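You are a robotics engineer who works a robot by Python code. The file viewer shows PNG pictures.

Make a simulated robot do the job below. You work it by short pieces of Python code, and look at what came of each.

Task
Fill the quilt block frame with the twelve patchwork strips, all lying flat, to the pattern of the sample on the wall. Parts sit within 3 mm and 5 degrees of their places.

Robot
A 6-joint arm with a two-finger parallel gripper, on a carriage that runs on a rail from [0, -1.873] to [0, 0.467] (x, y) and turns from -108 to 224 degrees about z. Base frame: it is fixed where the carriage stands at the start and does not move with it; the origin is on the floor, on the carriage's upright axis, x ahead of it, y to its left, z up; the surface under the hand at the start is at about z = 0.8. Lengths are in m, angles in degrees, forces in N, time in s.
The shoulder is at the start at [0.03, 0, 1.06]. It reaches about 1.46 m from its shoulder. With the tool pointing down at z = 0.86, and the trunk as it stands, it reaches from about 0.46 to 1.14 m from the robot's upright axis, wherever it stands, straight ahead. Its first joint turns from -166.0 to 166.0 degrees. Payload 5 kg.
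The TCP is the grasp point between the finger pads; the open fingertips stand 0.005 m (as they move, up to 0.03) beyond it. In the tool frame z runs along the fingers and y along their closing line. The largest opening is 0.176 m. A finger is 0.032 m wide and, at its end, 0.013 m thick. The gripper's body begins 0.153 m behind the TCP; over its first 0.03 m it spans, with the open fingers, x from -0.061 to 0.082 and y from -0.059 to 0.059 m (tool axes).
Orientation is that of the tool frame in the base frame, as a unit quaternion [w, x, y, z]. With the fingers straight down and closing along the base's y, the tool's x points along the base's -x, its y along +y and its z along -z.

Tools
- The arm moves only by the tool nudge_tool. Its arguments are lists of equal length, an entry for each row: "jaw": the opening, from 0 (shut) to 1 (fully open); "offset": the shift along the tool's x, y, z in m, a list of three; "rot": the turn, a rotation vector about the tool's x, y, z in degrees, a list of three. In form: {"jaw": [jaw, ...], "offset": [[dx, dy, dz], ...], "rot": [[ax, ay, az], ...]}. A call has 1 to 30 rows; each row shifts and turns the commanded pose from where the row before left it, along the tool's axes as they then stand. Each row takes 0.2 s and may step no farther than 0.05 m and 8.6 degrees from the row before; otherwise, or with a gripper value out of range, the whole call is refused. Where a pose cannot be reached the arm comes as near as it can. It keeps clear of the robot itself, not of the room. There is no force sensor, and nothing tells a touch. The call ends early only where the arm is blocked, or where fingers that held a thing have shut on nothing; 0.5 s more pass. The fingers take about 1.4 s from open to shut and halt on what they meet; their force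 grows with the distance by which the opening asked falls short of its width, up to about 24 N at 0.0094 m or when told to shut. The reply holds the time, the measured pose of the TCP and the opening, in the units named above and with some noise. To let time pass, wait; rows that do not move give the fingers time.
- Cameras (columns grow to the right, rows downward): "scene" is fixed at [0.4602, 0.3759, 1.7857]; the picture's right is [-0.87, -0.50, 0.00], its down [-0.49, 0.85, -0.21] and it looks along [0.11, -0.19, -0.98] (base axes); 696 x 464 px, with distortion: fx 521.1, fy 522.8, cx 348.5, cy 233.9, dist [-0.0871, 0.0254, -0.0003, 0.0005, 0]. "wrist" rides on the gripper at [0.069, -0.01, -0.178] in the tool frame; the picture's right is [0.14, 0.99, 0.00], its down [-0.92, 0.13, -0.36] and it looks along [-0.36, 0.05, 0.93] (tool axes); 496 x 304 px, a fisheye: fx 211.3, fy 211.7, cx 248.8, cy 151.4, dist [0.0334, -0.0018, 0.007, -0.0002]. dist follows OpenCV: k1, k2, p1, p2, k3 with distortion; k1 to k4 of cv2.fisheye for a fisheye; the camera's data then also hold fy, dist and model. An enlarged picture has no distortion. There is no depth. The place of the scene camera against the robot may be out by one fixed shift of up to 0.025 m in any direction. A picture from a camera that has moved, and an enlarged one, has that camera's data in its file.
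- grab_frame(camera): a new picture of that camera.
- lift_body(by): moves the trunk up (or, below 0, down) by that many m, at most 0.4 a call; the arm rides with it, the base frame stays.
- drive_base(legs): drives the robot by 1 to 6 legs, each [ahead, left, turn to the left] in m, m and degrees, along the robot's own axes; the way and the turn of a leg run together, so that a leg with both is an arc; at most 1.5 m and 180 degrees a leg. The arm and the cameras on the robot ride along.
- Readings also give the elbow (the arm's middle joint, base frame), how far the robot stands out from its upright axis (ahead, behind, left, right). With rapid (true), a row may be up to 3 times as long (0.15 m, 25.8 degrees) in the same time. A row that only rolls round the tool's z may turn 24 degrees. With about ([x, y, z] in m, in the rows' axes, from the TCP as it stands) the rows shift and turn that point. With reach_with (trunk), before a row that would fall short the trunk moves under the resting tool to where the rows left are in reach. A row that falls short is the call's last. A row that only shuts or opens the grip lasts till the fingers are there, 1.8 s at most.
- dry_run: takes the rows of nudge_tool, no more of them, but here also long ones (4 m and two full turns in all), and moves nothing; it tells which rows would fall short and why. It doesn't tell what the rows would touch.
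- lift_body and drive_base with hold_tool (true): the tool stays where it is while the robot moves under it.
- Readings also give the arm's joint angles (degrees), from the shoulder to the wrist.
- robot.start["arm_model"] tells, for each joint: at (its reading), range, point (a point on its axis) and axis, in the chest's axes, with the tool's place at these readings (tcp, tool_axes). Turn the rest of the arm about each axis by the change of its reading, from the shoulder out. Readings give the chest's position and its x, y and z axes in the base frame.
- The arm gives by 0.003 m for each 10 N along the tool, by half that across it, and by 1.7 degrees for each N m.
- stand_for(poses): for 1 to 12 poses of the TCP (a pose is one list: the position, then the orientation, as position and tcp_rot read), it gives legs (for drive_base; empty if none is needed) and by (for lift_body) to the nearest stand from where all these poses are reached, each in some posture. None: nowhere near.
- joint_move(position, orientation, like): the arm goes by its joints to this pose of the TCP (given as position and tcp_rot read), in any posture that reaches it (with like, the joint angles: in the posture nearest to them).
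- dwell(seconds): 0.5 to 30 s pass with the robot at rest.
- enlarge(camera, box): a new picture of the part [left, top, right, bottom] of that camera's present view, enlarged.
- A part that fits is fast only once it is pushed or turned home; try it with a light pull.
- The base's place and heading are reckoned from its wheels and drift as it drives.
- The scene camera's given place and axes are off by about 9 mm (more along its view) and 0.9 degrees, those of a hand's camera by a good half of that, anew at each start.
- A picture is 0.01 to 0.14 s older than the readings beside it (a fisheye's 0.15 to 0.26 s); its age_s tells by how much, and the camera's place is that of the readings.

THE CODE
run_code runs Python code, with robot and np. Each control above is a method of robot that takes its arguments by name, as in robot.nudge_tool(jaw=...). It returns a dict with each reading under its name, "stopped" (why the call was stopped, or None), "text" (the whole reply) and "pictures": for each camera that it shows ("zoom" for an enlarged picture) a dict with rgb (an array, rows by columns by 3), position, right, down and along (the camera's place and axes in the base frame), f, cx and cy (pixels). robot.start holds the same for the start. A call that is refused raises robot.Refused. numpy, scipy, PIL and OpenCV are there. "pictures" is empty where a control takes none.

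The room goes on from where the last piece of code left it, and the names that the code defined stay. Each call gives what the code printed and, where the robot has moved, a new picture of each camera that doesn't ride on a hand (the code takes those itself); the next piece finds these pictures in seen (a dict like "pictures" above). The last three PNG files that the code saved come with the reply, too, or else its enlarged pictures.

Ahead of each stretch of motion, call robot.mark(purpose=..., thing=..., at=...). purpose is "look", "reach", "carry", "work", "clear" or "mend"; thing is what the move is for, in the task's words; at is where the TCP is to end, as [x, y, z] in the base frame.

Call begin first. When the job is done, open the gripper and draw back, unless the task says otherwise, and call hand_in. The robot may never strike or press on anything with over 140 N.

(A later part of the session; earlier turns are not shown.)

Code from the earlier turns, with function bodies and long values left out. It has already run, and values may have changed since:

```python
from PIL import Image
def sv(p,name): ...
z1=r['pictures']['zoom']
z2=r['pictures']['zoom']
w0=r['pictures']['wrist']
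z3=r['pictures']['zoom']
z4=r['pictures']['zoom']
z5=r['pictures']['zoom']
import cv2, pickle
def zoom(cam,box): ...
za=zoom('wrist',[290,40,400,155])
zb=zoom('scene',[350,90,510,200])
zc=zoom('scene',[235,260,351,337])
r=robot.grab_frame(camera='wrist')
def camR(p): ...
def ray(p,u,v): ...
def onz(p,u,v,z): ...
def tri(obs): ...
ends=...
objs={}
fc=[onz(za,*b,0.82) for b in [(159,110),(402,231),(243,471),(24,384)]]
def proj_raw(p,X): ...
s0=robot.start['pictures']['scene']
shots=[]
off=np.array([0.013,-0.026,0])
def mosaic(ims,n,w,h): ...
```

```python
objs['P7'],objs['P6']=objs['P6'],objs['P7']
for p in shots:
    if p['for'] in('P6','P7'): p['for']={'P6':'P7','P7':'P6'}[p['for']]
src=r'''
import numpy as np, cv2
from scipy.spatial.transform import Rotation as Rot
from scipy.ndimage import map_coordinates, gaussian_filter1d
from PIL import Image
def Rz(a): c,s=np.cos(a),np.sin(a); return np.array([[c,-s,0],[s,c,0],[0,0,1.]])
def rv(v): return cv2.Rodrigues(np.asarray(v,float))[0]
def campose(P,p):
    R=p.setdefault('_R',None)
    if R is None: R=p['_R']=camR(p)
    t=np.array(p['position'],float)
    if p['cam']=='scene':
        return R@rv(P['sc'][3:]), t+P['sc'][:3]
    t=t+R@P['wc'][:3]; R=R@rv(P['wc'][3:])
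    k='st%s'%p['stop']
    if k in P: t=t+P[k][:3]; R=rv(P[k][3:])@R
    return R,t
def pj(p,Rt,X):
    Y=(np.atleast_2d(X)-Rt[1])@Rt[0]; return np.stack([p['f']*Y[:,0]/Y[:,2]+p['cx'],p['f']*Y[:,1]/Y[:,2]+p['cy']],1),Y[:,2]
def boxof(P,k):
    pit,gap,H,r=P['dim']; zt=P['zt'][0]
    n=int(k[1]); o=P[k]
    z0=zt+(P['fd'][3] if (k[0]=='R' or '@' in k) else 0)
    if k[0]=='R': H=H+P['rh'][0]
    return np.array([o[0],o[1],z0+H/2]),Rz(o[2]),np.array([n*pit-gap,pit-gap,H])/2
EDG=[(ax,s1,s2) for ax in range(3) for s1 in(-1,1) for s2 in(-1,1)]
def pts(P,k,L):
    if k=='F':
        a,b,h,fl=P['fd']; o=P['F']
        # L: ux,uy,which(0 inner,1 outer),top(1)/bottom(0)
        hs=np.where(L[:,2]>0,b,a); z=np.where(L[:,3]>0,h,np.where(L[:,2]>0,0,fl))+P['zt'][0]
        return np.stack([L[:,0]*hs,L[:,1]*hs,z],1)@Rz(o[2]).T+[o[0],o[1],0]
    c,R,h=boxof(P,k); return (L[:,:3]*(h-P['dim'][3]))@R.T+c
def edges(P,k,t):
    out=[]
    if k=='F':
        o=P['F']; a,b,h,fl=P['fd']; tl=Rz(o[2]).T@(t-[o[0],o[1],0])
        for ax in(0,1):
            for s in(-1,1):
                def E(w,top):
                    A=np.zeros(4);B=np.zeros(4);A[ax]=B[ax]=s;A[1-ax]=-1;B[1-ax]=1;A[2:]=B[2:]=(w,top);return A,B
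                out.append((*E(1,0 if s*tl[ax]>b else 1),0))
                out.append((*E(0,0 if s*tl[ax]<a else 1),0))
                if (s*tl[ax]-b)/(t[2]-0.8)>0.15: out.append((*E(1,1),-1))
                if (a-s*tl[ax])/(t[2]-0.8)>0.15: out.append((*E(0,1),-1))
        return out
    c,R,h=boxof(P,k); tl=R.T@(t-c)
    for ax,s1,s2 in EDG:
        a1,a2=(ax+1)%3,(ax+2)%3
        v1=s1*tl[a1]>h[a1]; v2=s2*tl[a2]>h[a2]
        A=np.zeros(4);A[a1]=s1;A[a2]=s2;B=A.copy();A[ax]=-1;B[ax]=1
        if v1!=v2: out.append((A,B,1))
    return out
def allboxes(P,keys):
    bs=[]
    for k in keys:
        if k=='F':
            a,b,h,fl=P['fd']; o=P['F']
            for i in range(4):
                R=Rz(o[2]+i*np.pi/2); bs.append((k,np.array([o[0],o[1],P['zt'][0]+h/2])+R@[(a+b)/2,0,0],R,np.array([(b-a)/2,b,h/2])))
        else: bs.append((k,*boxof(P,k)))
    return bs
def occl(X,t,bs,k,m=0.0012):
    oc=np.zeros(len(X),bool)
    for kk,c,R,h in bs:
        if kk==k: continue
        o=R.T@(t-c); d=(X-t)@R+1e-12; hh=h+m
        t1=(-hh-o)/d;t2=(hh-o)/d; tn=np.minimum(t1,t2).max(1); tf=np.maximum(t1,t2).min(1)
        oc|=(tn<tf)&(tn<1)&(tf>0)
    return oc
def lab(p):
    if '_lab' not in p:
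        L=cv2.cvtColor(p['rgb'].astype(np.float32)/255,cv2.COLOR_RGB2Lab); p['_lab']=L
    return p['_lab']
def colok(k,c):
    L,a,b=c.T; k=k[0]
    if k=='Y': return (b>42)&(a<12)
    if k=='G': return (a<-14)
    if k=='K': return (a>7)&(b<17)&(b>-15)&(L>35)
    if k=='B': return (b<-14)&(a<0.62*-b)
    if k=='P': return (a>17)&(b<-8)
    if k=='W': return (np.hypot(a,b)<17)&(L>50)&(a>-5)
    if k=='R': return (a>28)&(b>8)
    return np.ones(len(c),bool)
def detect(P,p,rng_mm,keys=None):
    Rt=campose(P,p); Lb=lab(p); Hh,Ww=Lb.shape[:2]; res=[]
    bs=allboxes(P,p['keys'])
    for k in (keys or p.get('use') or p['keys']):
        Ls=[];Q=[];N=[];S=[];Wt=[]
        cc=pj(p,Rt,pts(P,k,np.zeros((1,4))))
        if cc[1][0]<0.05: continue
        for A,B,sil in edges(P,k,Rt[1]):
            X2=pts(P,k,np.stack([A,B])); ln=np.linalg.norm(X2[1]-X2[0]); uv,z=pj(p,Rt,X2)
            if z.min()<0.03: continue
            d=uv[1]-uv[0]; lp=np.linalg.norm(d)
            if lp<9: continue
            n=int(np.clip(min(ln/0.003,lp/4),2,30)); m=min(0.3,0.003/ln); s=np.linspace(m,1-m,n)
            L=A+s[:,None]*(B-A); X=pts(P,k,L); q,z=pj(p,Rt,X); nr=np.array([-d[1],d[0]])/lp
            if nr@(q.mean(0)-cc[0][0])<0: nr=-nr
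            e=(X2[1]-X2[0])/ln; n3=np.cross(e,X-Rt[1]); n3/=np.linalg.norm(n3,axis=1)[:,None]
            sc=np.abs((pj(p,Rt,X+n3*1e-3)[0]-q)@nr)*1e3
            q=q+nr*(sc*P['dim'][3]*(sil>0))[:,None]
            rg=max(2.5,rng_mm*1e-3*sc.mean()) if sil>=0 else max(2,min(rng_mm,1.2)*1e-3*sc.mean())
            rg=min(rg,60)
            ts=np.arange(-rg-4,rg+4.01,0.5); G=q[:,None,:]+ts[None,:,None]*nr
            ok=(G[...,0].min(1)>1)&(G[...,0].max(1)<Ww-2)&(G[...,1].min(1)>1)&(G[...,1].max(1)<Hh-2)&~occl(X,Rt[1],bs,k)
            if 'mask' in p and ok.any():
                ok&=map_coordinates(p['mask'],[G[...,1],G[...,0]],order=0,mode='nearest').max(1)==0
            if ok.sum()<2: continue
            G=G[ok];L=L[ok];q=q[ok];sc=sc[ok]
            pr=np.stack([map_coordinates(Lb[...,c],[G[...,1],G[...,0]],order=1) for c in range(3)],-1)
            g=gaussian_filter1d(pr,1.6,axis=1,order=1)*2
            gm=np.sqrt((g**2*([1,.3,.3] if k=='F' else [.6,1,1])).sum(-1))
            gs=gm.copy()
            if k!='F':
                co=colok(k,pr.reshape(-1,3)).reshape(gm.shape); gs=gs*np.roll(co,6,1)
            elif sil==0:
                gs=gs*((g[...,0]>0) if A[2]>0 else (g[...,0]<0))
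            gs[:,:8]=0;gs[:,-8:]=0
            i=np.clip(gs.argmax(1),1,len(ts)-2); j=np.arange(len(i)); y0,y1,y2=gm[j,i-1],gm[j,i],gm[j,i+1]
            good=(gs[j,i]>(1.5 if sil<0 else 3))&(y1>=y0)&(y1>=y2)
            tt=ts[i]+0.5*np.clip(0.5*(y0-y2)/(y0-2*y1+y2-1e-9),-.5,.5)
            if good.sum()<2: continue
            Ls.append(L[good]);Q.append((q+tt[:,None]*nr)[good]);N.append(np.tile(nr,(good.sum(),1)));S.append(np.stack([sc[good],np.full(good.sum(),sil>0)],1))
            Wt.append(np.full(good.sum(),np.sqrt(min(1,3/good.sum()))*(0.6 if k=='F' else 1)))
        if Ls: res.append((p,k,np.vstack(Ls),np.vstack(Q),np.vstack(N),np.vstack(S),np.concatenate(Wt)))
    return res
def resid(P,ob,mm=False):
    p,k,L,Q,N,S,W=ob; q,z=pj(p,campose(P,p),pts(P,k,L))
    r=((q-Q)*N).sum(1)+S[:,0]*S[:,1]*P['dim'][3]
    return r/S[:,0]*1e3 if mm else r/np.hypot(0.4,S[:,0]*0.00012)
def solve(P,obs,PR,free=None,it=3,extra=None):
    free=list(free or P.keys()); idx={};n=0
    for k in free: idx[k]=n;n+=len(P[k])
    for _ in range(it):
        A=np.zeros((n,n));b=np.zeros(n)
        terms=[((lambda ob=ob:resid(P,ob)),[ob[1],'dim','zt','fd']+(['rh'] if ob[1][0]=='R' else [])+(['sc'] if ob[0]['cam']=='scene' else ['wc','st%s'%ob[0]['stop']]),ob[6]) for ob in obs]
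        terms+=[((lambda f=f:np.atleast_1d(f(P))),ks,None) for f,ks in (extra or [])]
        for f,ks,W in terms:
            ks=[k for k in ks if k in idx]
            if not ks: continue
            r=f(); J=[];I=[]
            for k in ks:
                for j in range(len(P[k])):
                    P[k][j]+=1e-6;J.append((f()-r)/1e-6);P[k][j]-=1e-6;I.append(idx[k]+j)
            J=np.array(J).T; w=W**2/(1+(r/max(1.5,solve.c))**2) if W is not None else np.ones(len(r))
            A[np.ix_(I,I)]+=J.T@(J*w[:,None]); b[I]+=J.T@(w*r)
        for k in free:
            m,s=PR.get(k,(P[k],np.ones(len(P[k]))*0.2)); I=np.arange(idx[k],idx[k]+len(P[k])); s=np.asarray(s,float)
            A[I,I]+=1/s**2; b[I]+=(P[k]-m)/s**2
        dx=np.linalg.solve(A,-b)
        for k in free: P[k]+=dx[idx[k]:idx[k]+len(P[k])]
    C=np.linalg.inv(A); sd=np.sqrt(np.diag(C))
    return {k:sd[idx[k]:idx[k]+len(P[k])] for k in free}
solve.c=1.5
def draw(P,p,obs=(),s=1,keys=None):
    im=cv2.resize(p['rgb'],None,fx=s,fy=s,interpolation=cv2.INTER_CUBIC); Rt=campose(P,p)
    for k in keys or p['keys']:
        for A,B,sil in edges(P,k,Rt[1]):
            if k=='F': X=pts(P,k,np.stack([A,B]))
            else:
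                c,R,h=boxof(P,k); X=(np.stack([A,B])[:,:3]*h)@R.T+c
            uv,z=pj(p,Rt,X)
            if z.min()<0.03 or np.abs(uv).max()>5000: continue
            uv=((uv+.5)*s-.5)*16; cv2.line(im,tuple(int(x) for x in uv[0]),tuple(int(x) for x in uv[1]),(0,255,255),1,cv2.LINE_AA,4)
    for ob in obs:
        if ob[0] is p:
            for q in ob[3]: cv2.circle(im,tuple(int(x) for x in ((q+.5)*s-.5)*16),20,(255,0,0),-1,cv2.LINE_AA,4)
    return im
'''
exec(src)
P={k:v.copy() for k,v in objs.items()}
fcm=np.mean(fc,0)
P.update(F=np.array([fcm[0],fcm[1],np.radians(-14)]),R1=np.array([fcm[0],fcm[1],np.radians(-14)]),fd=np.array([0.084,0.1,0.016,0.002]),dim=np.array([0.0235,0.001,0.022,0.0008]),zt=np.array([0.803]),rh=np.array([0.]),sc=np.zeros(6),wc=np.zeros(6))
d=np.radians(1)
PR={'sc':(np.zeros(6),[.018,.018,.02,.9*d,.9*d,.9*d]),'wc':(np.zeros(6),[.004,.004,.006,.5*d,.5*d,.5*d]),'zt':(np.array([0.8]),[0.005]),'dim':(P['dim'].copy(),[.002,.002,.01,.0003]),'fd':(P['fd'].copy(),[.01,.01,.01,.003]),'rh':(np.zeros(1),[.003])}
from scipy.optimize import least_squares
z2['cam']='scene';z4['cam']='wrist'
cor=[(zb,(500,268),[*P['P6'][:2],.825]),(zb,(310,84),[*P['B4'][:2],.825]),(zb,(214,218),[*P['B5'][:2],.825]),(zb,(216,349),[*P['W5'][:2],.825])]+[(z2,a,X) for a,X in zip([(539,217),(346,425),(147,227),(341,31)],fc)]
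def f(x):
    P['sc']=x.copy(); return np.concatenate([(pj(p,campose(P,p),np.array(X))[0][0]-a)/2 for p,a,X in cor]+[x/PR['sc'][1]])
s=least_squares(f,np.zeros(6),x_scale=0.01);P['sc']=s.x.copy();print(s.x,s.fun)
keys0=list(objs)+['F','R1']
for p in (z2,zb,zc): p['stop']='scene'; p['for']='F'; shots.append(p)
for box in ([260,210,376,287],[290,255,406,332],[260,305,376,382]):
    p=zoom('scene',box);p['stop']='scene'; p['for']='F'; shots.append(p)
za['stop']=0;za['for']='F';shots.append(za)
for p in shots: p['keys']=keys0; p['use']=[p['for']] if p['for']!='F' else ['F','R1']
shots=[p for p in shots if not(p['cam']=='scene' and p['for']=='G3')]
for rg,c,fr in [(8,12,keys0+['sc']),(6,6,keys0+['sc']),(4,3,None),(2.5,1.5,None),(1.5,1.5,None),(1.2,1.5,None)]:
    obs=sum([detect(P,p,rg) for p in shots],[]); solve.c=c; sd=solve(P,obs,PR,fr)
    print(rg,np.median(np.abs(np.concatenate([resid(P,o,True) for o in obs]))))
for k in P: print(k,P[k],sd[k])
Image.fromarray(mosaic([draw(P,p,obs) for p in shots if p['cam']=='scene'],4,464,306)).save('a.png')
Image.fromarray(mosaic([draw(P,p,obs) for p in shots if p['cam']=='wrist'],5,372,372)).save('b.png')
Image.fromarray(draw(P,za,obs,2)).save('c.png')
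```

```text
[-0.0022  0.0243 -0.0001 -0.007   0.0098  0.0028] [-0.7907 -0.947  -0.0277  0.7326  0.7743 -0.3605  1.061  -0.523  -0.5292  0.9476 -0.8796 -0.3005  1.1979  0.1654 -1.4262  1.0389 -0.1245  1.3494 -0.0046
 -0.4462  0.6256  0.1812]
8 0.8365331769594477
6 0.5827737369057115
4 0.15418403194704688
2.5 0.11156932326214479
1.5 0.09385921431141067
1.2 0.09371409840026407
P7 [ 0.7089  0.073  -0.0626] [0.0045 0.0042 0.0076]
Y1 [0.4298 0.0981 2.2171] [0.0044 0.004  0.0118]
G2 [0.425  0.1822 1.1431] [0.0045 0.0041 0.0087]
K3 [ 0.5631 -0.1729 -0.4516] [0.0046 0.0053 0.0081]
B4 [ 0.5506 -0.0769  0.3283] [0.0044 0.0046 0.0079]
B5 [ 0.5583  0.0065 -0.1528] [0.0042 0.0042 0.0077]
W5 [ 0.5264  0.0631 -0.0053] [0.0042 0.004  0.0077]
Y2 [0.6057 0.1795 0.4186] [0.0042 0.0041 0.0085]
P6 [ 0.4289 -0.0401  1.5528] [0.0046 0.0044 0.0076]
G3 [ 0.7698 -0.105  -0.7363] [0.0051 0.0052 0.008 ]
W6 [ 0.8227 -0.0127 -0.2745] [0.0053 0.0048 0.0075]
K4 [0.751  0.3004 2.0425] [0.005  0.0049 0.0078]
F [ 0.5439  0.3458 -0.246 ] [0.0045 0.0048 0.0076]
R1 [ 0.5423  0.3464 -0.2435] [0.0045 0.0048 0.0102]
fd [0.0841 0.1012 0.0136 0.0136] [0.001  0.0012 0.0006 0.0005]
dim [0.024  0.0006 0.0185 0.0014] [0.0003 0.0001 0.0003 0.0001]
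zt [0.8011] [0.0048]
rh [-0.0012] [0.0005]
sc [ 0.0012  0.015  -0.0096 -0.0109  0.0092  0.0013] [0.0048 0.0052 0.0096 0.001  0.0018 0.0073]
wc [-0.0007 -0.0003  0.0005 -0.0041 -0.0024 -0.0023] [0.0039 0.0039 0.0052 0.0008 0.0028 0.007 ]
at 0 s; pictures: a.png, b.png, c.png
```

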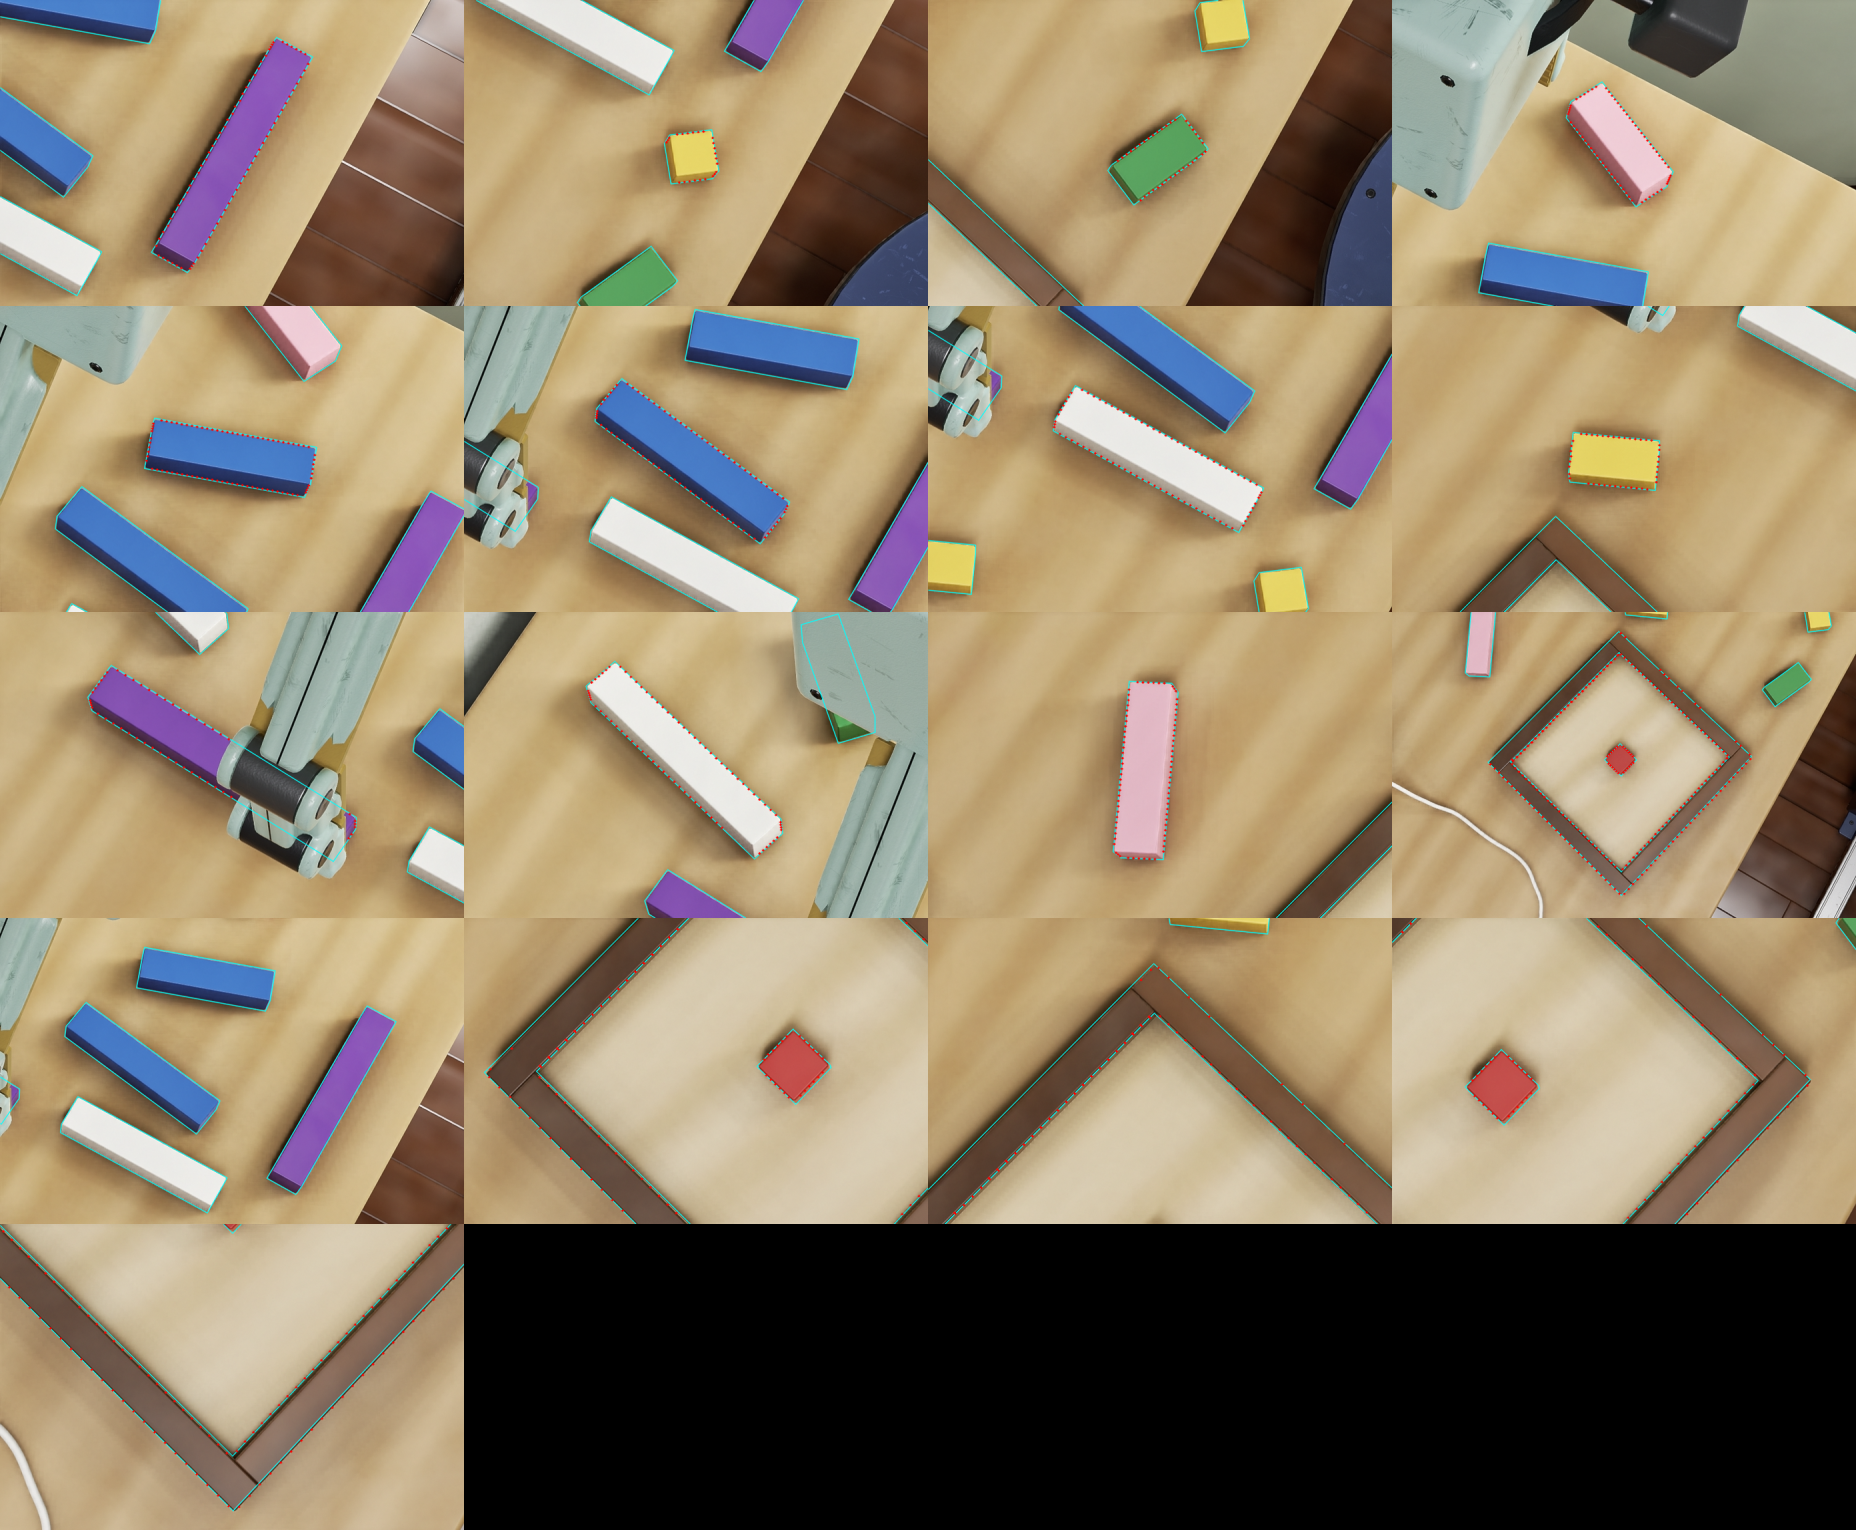

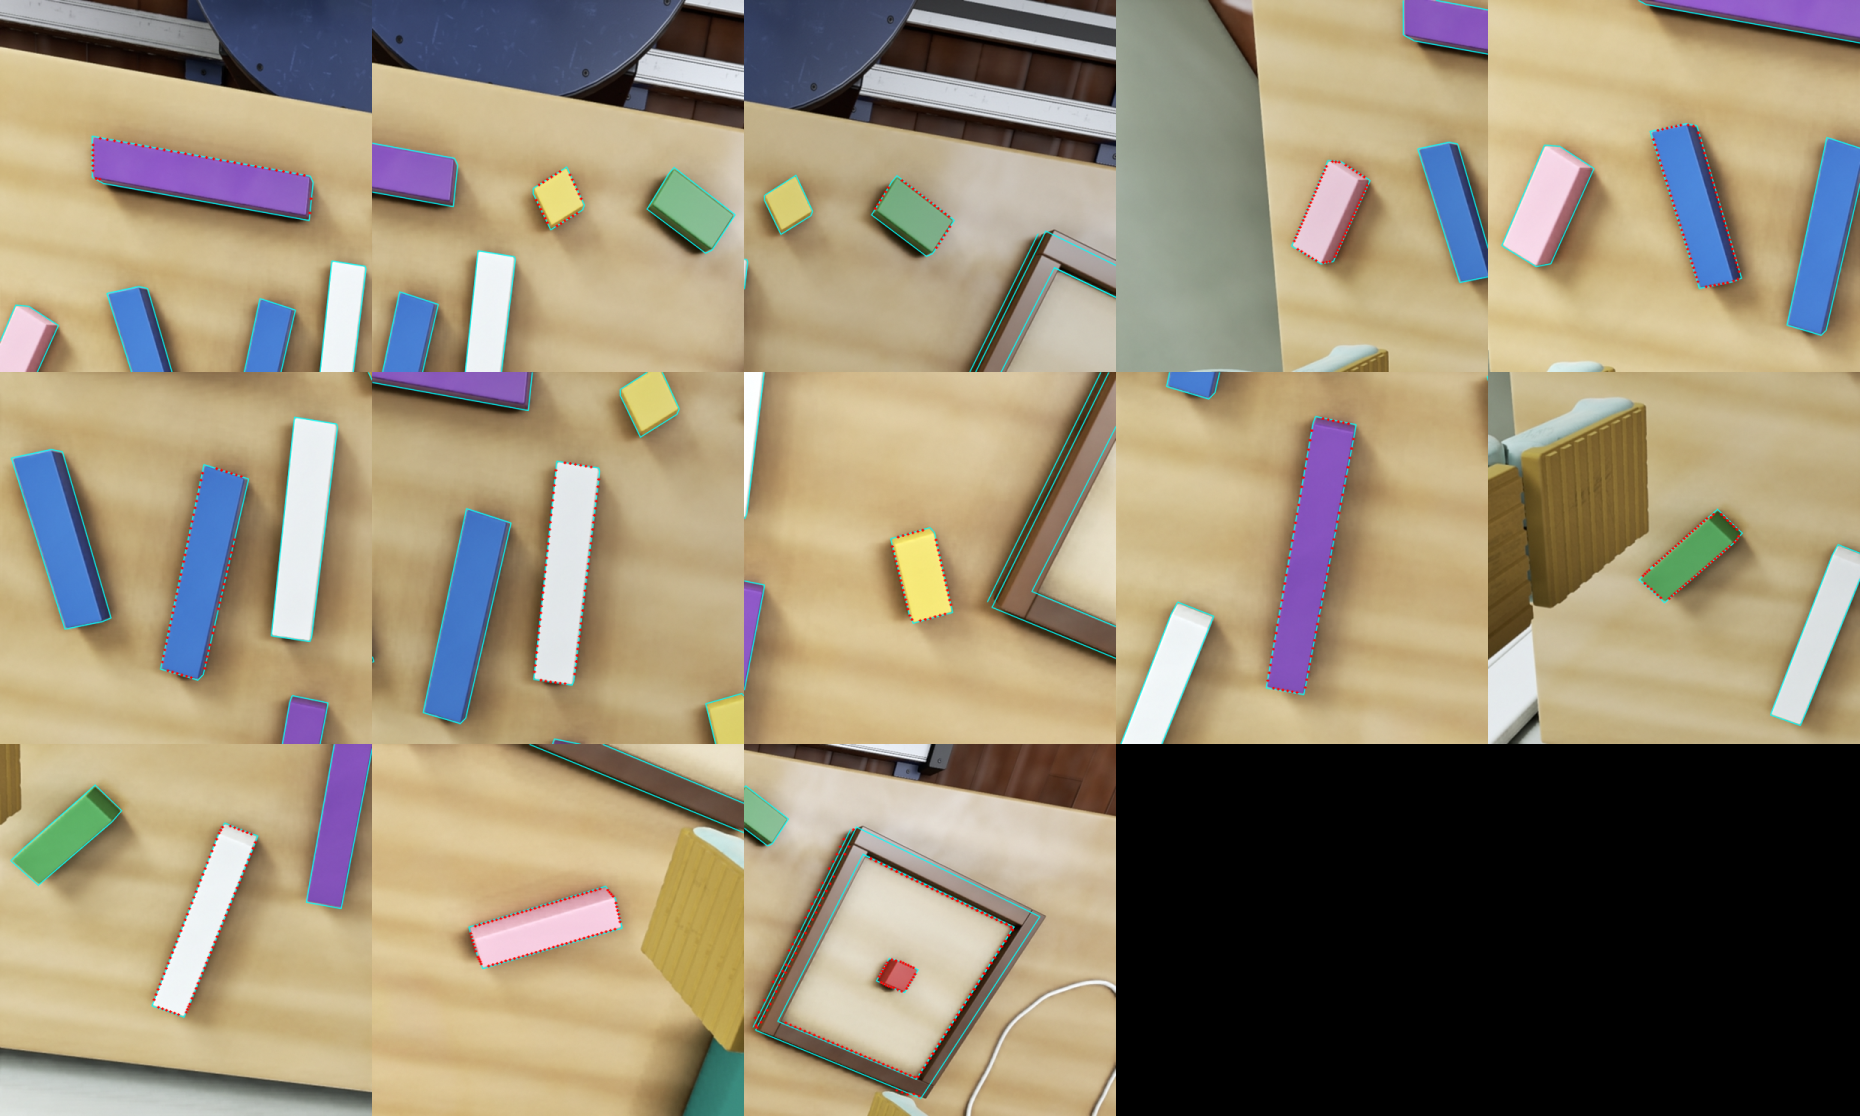

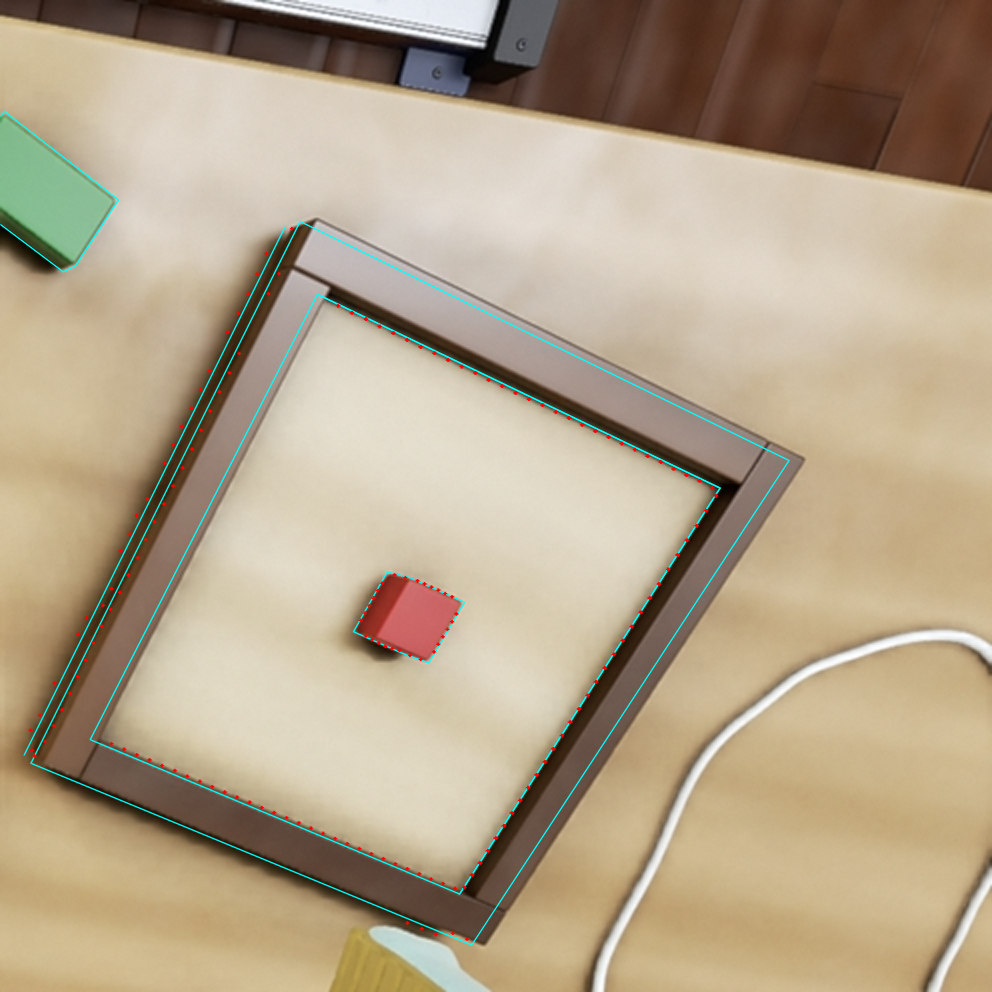

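```python
P['fd'][:]=[0.084,0.1,0.026,0.012]; P['F'][:2]=P['R1'][:2]; PR['fd']=(P['fd'].copy(),[.01]*4)
for box in ([293,40,376,123],[293,75,376,158],[315,60,398,143]):
    p=zoom('wrist',box);p['stop']=0; p['for']='F'; p['keys']=keys0;p['use']=['F','R1']; shots.append(p)
for rg,c,fr in [(3,3,None),(2.5,1.5,None),(1.5,1.5,None),(1.2,1.5,None)]:
    obs=sum([detect(P,p,rg) for p in shots],[]); solve.c=c; sd=solve(P,obs,PR,fr)
    print(rg,np.median(np.abs(np.concatenate([resid(P,o,True) for o in obs]))))
for k in P: print(k,P[k],sd[k])
Image.fromarray(draw(P,shots[-1],obs,2)).save('a.png')
Image.fromarray(cv2.resize(shots[-3]['rgb'],None,fx=2,fy=2,interpolation=cv2.INTER_CUBIC)).save('b.png')
p=zoom('wrist',[320,130,440,300]);Image.fromarray(cv2.resize(p['rgb'],None,fx=2,fy=2,interpolation=cv2.INTER_CUBIC)).save('c.png')
```

```text
3 0.13170906248668554
2.5 0.10506746258783839
1.5 0.09591261241595499
1.2 0.09324348335533136
P7 [ 0.7089  0.0739 -0.0623] [0.0045 0.0042 0.0076]
Y1 [0.4294 0.099  2.2173] [0.0044 0.004  0.0119]
G2 [0.4246 0.1833 1.1426] [0.0045 0.0041 0.0088]
K3 [ 0.5629 -0.1723 -0.4512] [0.0046 0.0053 0.0081]
B4 [ 0.5503 -0.0762  0.3284] [0.0043 0.0046 0.0079]
B5 [ 0.5581  0.0072 -0.1527] [0.0042 0.0042 0.0077]
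W5 [ 0.5261  0.064  -0.0052] [0.0042 0.004  0.0077]
Y2 [0.6056 0.1806 0.4185] [0.0042 0.0041 0.0085]
P6 [ 0.4284 -0.0394  1.5527] [0.0046 0.0044 0.0076]
G3 [ 0.7698 -0.1043 -0.7359] [0.0051 0.0052 0.008 ]
W6 [ 0.8229 -0.0119 -0.2745] [0.0053 0.0048 0.0075]
K4 [0.7512 0.3017 2.0417] [0.005  0.0049 0.0078]
F [ 0.5419  0.348  -0.2471] [0.0045 0.0049 0.0075]
R1 [ 0.5421  0.3478 -0.2339] [0.0045 0.0049 0.0086]
fd [0.0847 0.1002 0.0237 0.0137] [0.001  0.0012 0.0004 0.0003]
dim [0.0241 0.0006 0.0185 0.0015] [0.0003 0.0001 0.0003 0.0001]
zt [0.8006] [0.0048]
rh [-0.0004] [0.0002]
sc [ 0.0016  0.0161 -0.008  -0.0117  0.0096  0.0014] [0.0048 0.0052 0.0096 0.001  0.0018 0.0073]
wc [-0.0008 -0.0002 -0.     -0.0041 -0.0006 -0.0017] [0.0039 0.0039 0.0052 0.0008 0.0028 0.007 ]
at 0 s; pictures: a.png, b.png, c.png
```

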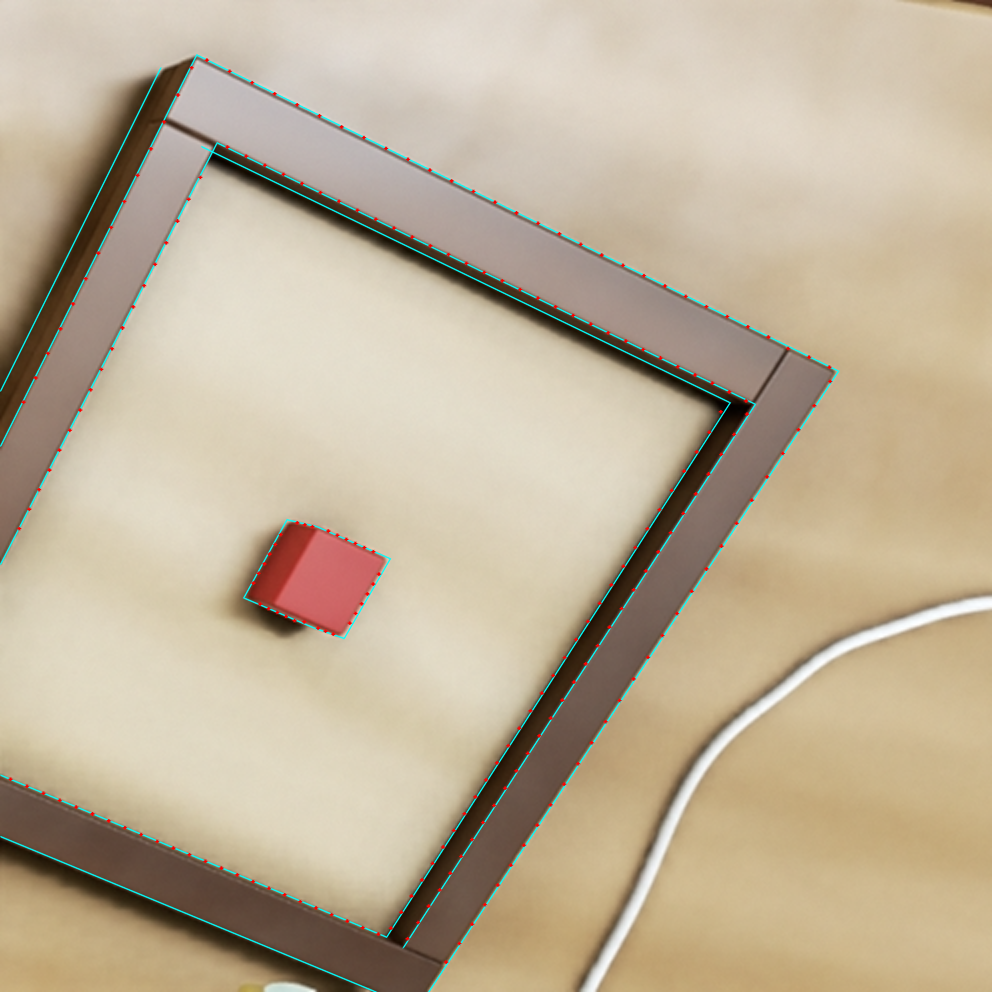

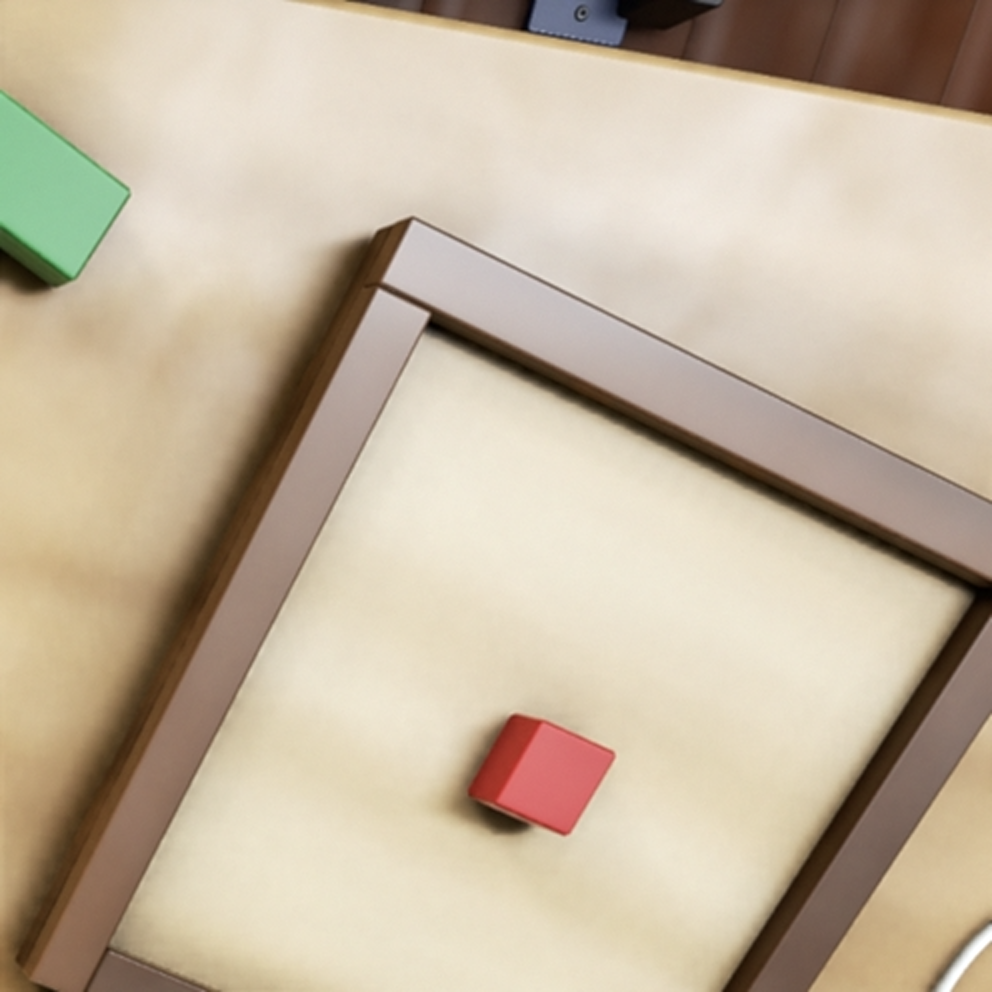

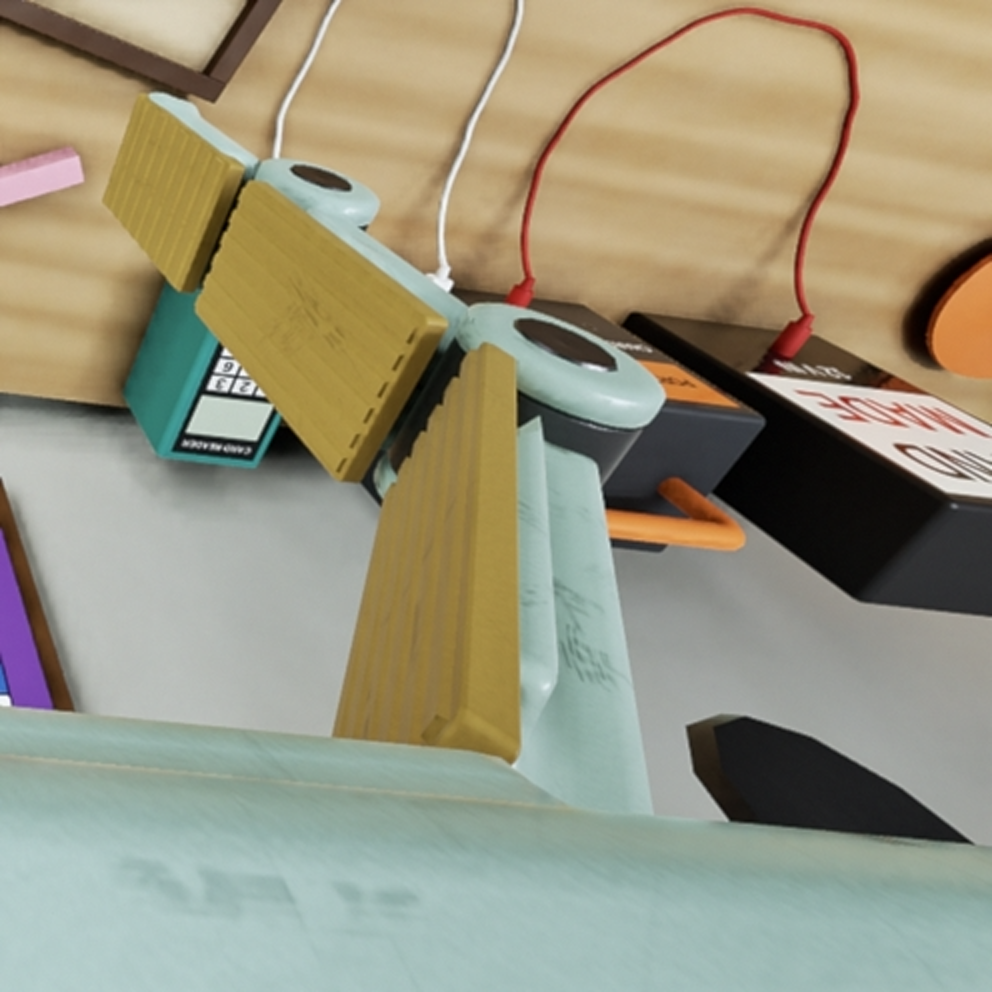

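```python
R0=np.diag([-1.,1,-1])
def Rt_(psi): return Rz(np.radians(psi))@R0
def quat(R): q=Rot.from_matrix(R).as_quat(); return [q[3],q[0],q[1],q[2]]
def q2R(q): return Rot.from_quat([q[1],q[2],q[3],q[0]]).as_matrix()
t0=np.array(robot.start['position'])
ims=[];ft0=[]
for s in(-1,1):
    X=t0+R0@np.array([0,s*0.088,0.0]); u,v=proj_raw(w0,X)[0]; p=zoom('wrist',[u-41,v-41,u+41,v+41]); p['stop']=0; ft0.append(p)
    im=cv2.resize(p['rgb'],None,fx=2,fy=2,interpolation=cv2.INTER_CUBIC)
    uv=pj(p,campose(P,p),np.array([t0+R0@np.array([x,s*0.088,0.005]) for x in(-.016,.016)]))[0];print(uv*2+.5,p['f'])
    for q in uv: cv2.circle(im,tuple(int(x) for x in q*2+.5),3,(255,0,0),-1)
    ims.append(im)
Image.fromarray(ims[0]).save('a.png');Image.fromarray(ims[1]).save('b.png')
p=zoom('scene',[400,0,696,200]);sv(p,'c.png')
poses=[[*P[k][:2],z,*quat(Rt_(ps))] for k,ps in [('Y1',37),('G2',-24),('P6',0),('W6',74),('K4',27)] for z in(0.82,0.9)]+[[0.465,0.367,0.84,*quat(Rt_(-14))],[0.56,0.425,0.83,*quat(Rt_(76))]]
print(robot.stand_for(poses=[[float(x) for x in q] for q in poses])['text'])
```

```text
[[598.4288 648.2956]
 [590.2794 327.9947]] 1010.9
[[390.3987 603.9655]
 [489.441  303.7119]] 1038.0
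legs: [[-0.0001, -0.2252, 0.0]]
by: 0.1
at 0 s; pictures: scene, a.png, b.png, c.png
```

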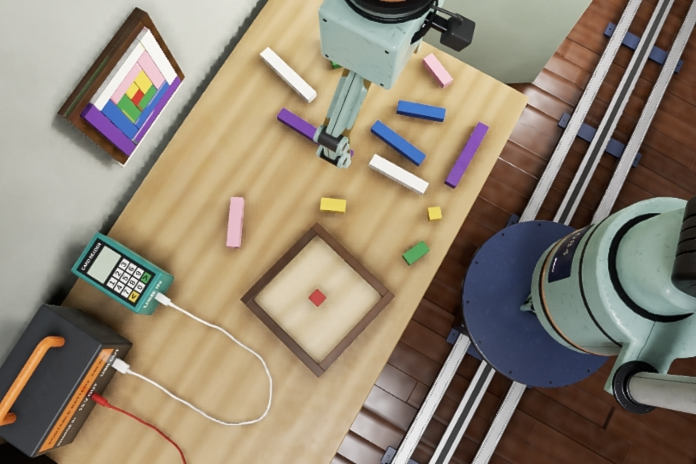

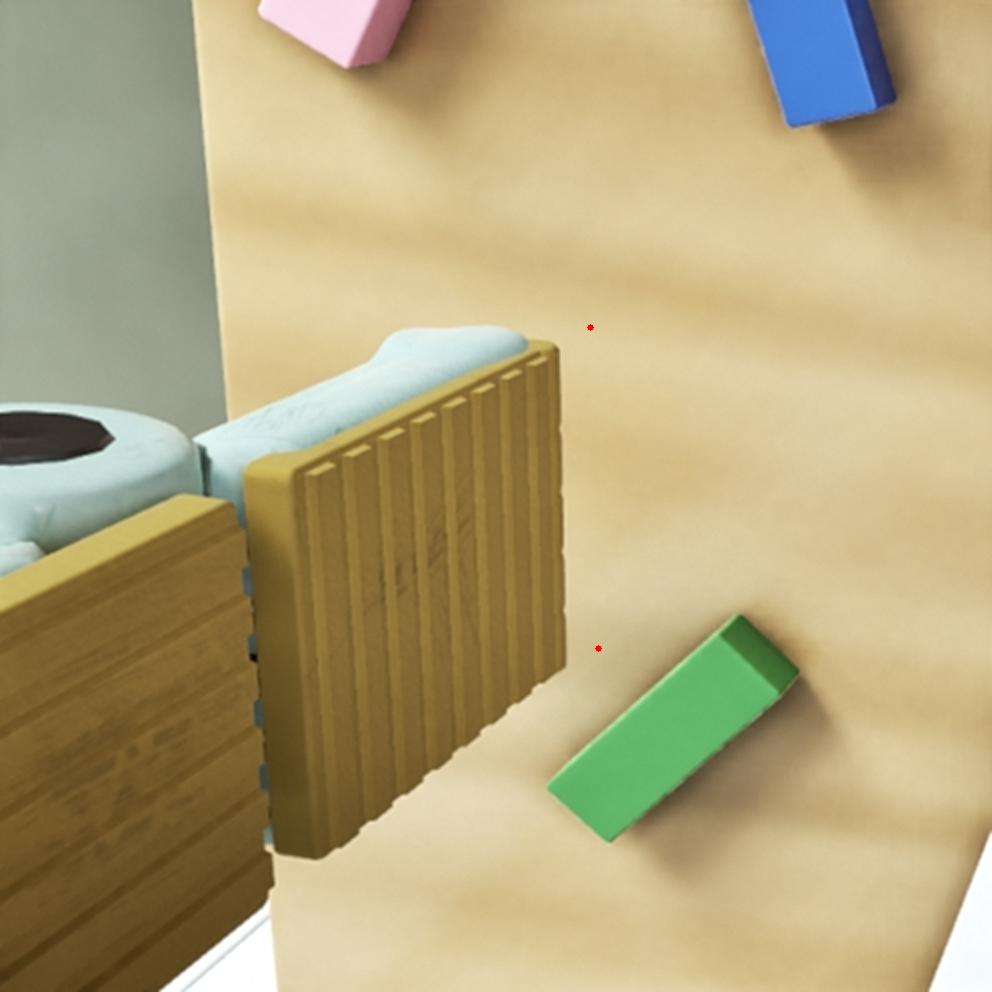

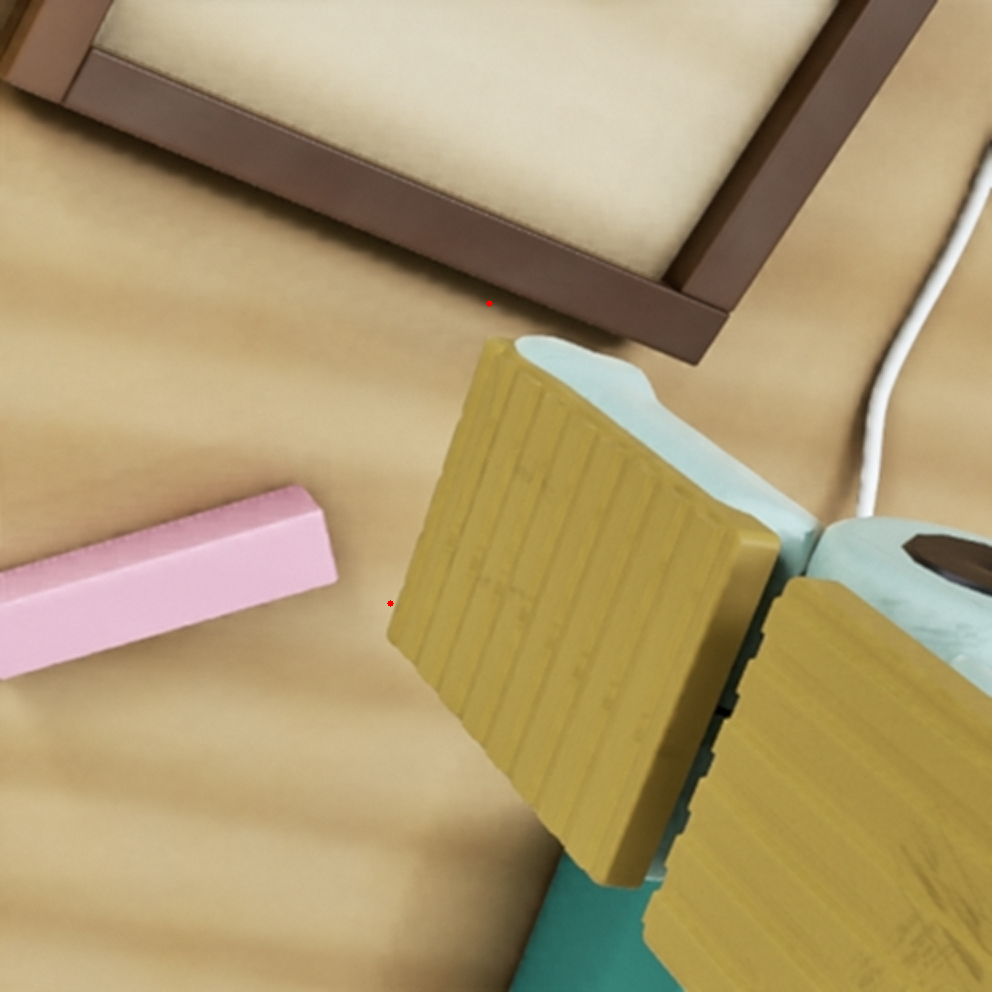

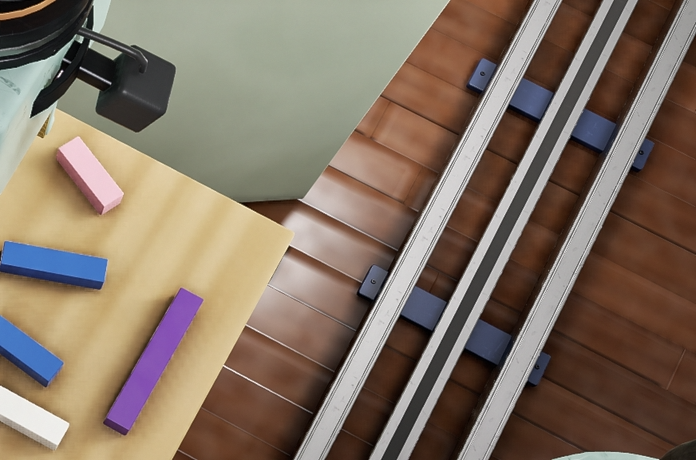

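```python
def rayc(p,u,v):
    R,t=campose(P,p); d=R@np.array([(u-p['cx'])/p['f'],(v-p['cy'])/p['f'],1]); return t,d/np.linalg.norm(d)
ray=rayc
for p in(z1,z5): p['cam']='scene'
for p in(z3,z4): p['cam']='wrist';p['stop']=0
print('table far edge',onz(z4,70,473,.8),onz(z4,270,495,.8),'near',onz(z4,33,19,.8))
print('red',tri([(z5,375,249),(z3,228,238)]))
print('purple corner',tri([(z5,501,204),(z3,97,114)]),tri([(z5,352,421),(z3,325,140)]))
print('frame corner',tri([(z5,513,191),(z3,76,103)]),tri([(z5,335,445),(z3,341,132)]))
print('pink corner',tri([(z5,396,110),(z3,134,332)]))
# rectify the sample as seen from the robot
Xs=tri([(z5,375,249),(z3,228,238)])[0]
g=np.linspace(.13,-.13,520);Y,Z=np.meshgrid(g,g);X=np.stack([np.zeros_like(Y),Y,Z],-1).reshape(-1,3)+Xs
ims=[]
for p in(z5,z3):
    uv=pj(p,campose(P,p),X)[0].reshape(520,520,2).astype(np.float32); ims.append(cv2.remap(p['rgb'],uv[...,0],uv[...,1],cv2.INTER_CUBIC))
Image.fromarray(np.hstack(ims)).save('a.png')
p=zoom('scene',[280,40,400,180]);sv(p,'b.png')
```

```text
table far edge [ 0.9579 -0.2262  0.8   ] [0.9563 0.0932 0.8   ] near [ 0.371  -0.2201  0.8   ]
red (array([0.9523, 0.2207, 0.9918]), [np.float64(5.29781419039311e-05), np.float64(5.297814190387432e-05)])
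purple corner (array([0.954 , 0.136 , 0.9058]), [np.float64(0.00011034315931631369), np.float64(0.00011034315931622587)]) (array([0.9532, 0.304 , 0.9071]), [np.float64(0.0008206022319166271), np.float64(0.0008206022319166008)])
frame corner (array([0.9598, 0.1206, 0.8925]), [np.float64(2.749545149033401e-05), np.float64(2.7495451490564858e-05)]) (array([0.9612, 0.3214, 0.8917]), [np.float64(0.00015678770560644009), np.float64(0.0001567877056064723)])
pink corner (array([0.9507, 0.161 , 1.0523]), [np.float64(6.535896574250054e-05), np.float64(6.535896574247165e-05)])
at 0 s; pictures: a.png, b.png
```

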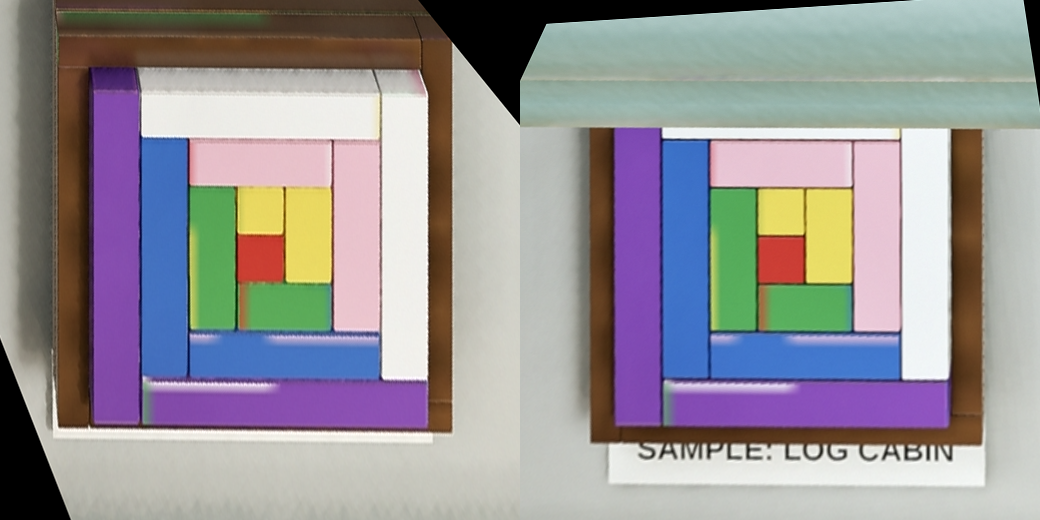

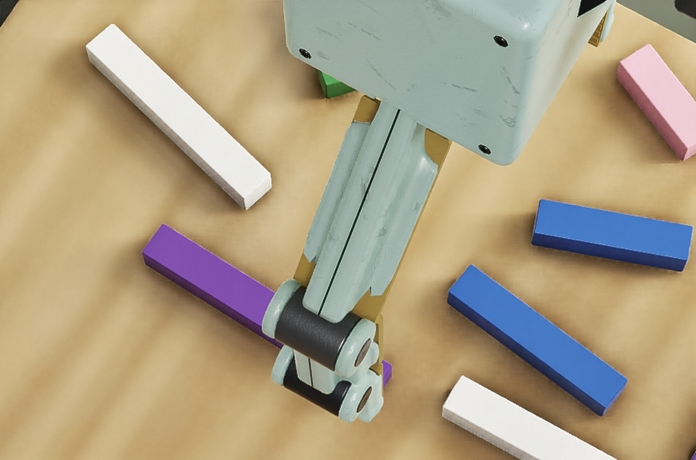

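```python
robot.mark(purpose='reach',thing='short yellow patchwork strip',at=[0.579,0.104,1.146])
r=robot.drive_base(legs=[[0,-0.28,0]],hold_tool=True); print(r['text']); last=r
w=robot.grab_frame(camera='wrist')['pictures']['wrist'];print({k:v for k,v in w.items() if k!='rgb'})
sv(w,'a.png')
```

```text
time: 3.7
position: [0.5788, 0.1008, 1.1453]
tcp_rot: [-0.001, 0.0, 1.0, 0.0]
grip_width: 0.1761
joint angles: [-25.0, 12.1, 0.0, 109.3, 0.0, 58.6, 25.1]
elbow: [0.1941, -0.0781, 1.6852]
trunk travel left (down, up): [-0.027, 0.323]
robot x, y, heading: [-0.0045, -0.1532, -0.0]
stands out: [0.646, 0.247, 0.852, 1.948]
chest position: [0.0004, -0.1543, 1.0604]
chest axes: [[1.0, 0.0, 0.0], [0.0, 1.0, -0.0001], [0.0, 0.0001, 1.0]]
cut short: leg 1
{'position': array([0.5106, 0.0927, 1.3239]), 'right': array([-0.1376,  0.9905,  0.0004]), 'down': array([0.9235, 0.1281, 0.3617]), 'along': array([ 0.3582,  0.0501, -0.9323]), 'f': 211.3, 'cx': 248.8, 'cy': 151.4, 'fy': 211.7, 'dist': array([ 0.0334, -0.0018,  0.007 , -0.0002]), 'model': 'fisheye', 'age_s': 0.167}
at 4 s; pictures: scene, a.png
```

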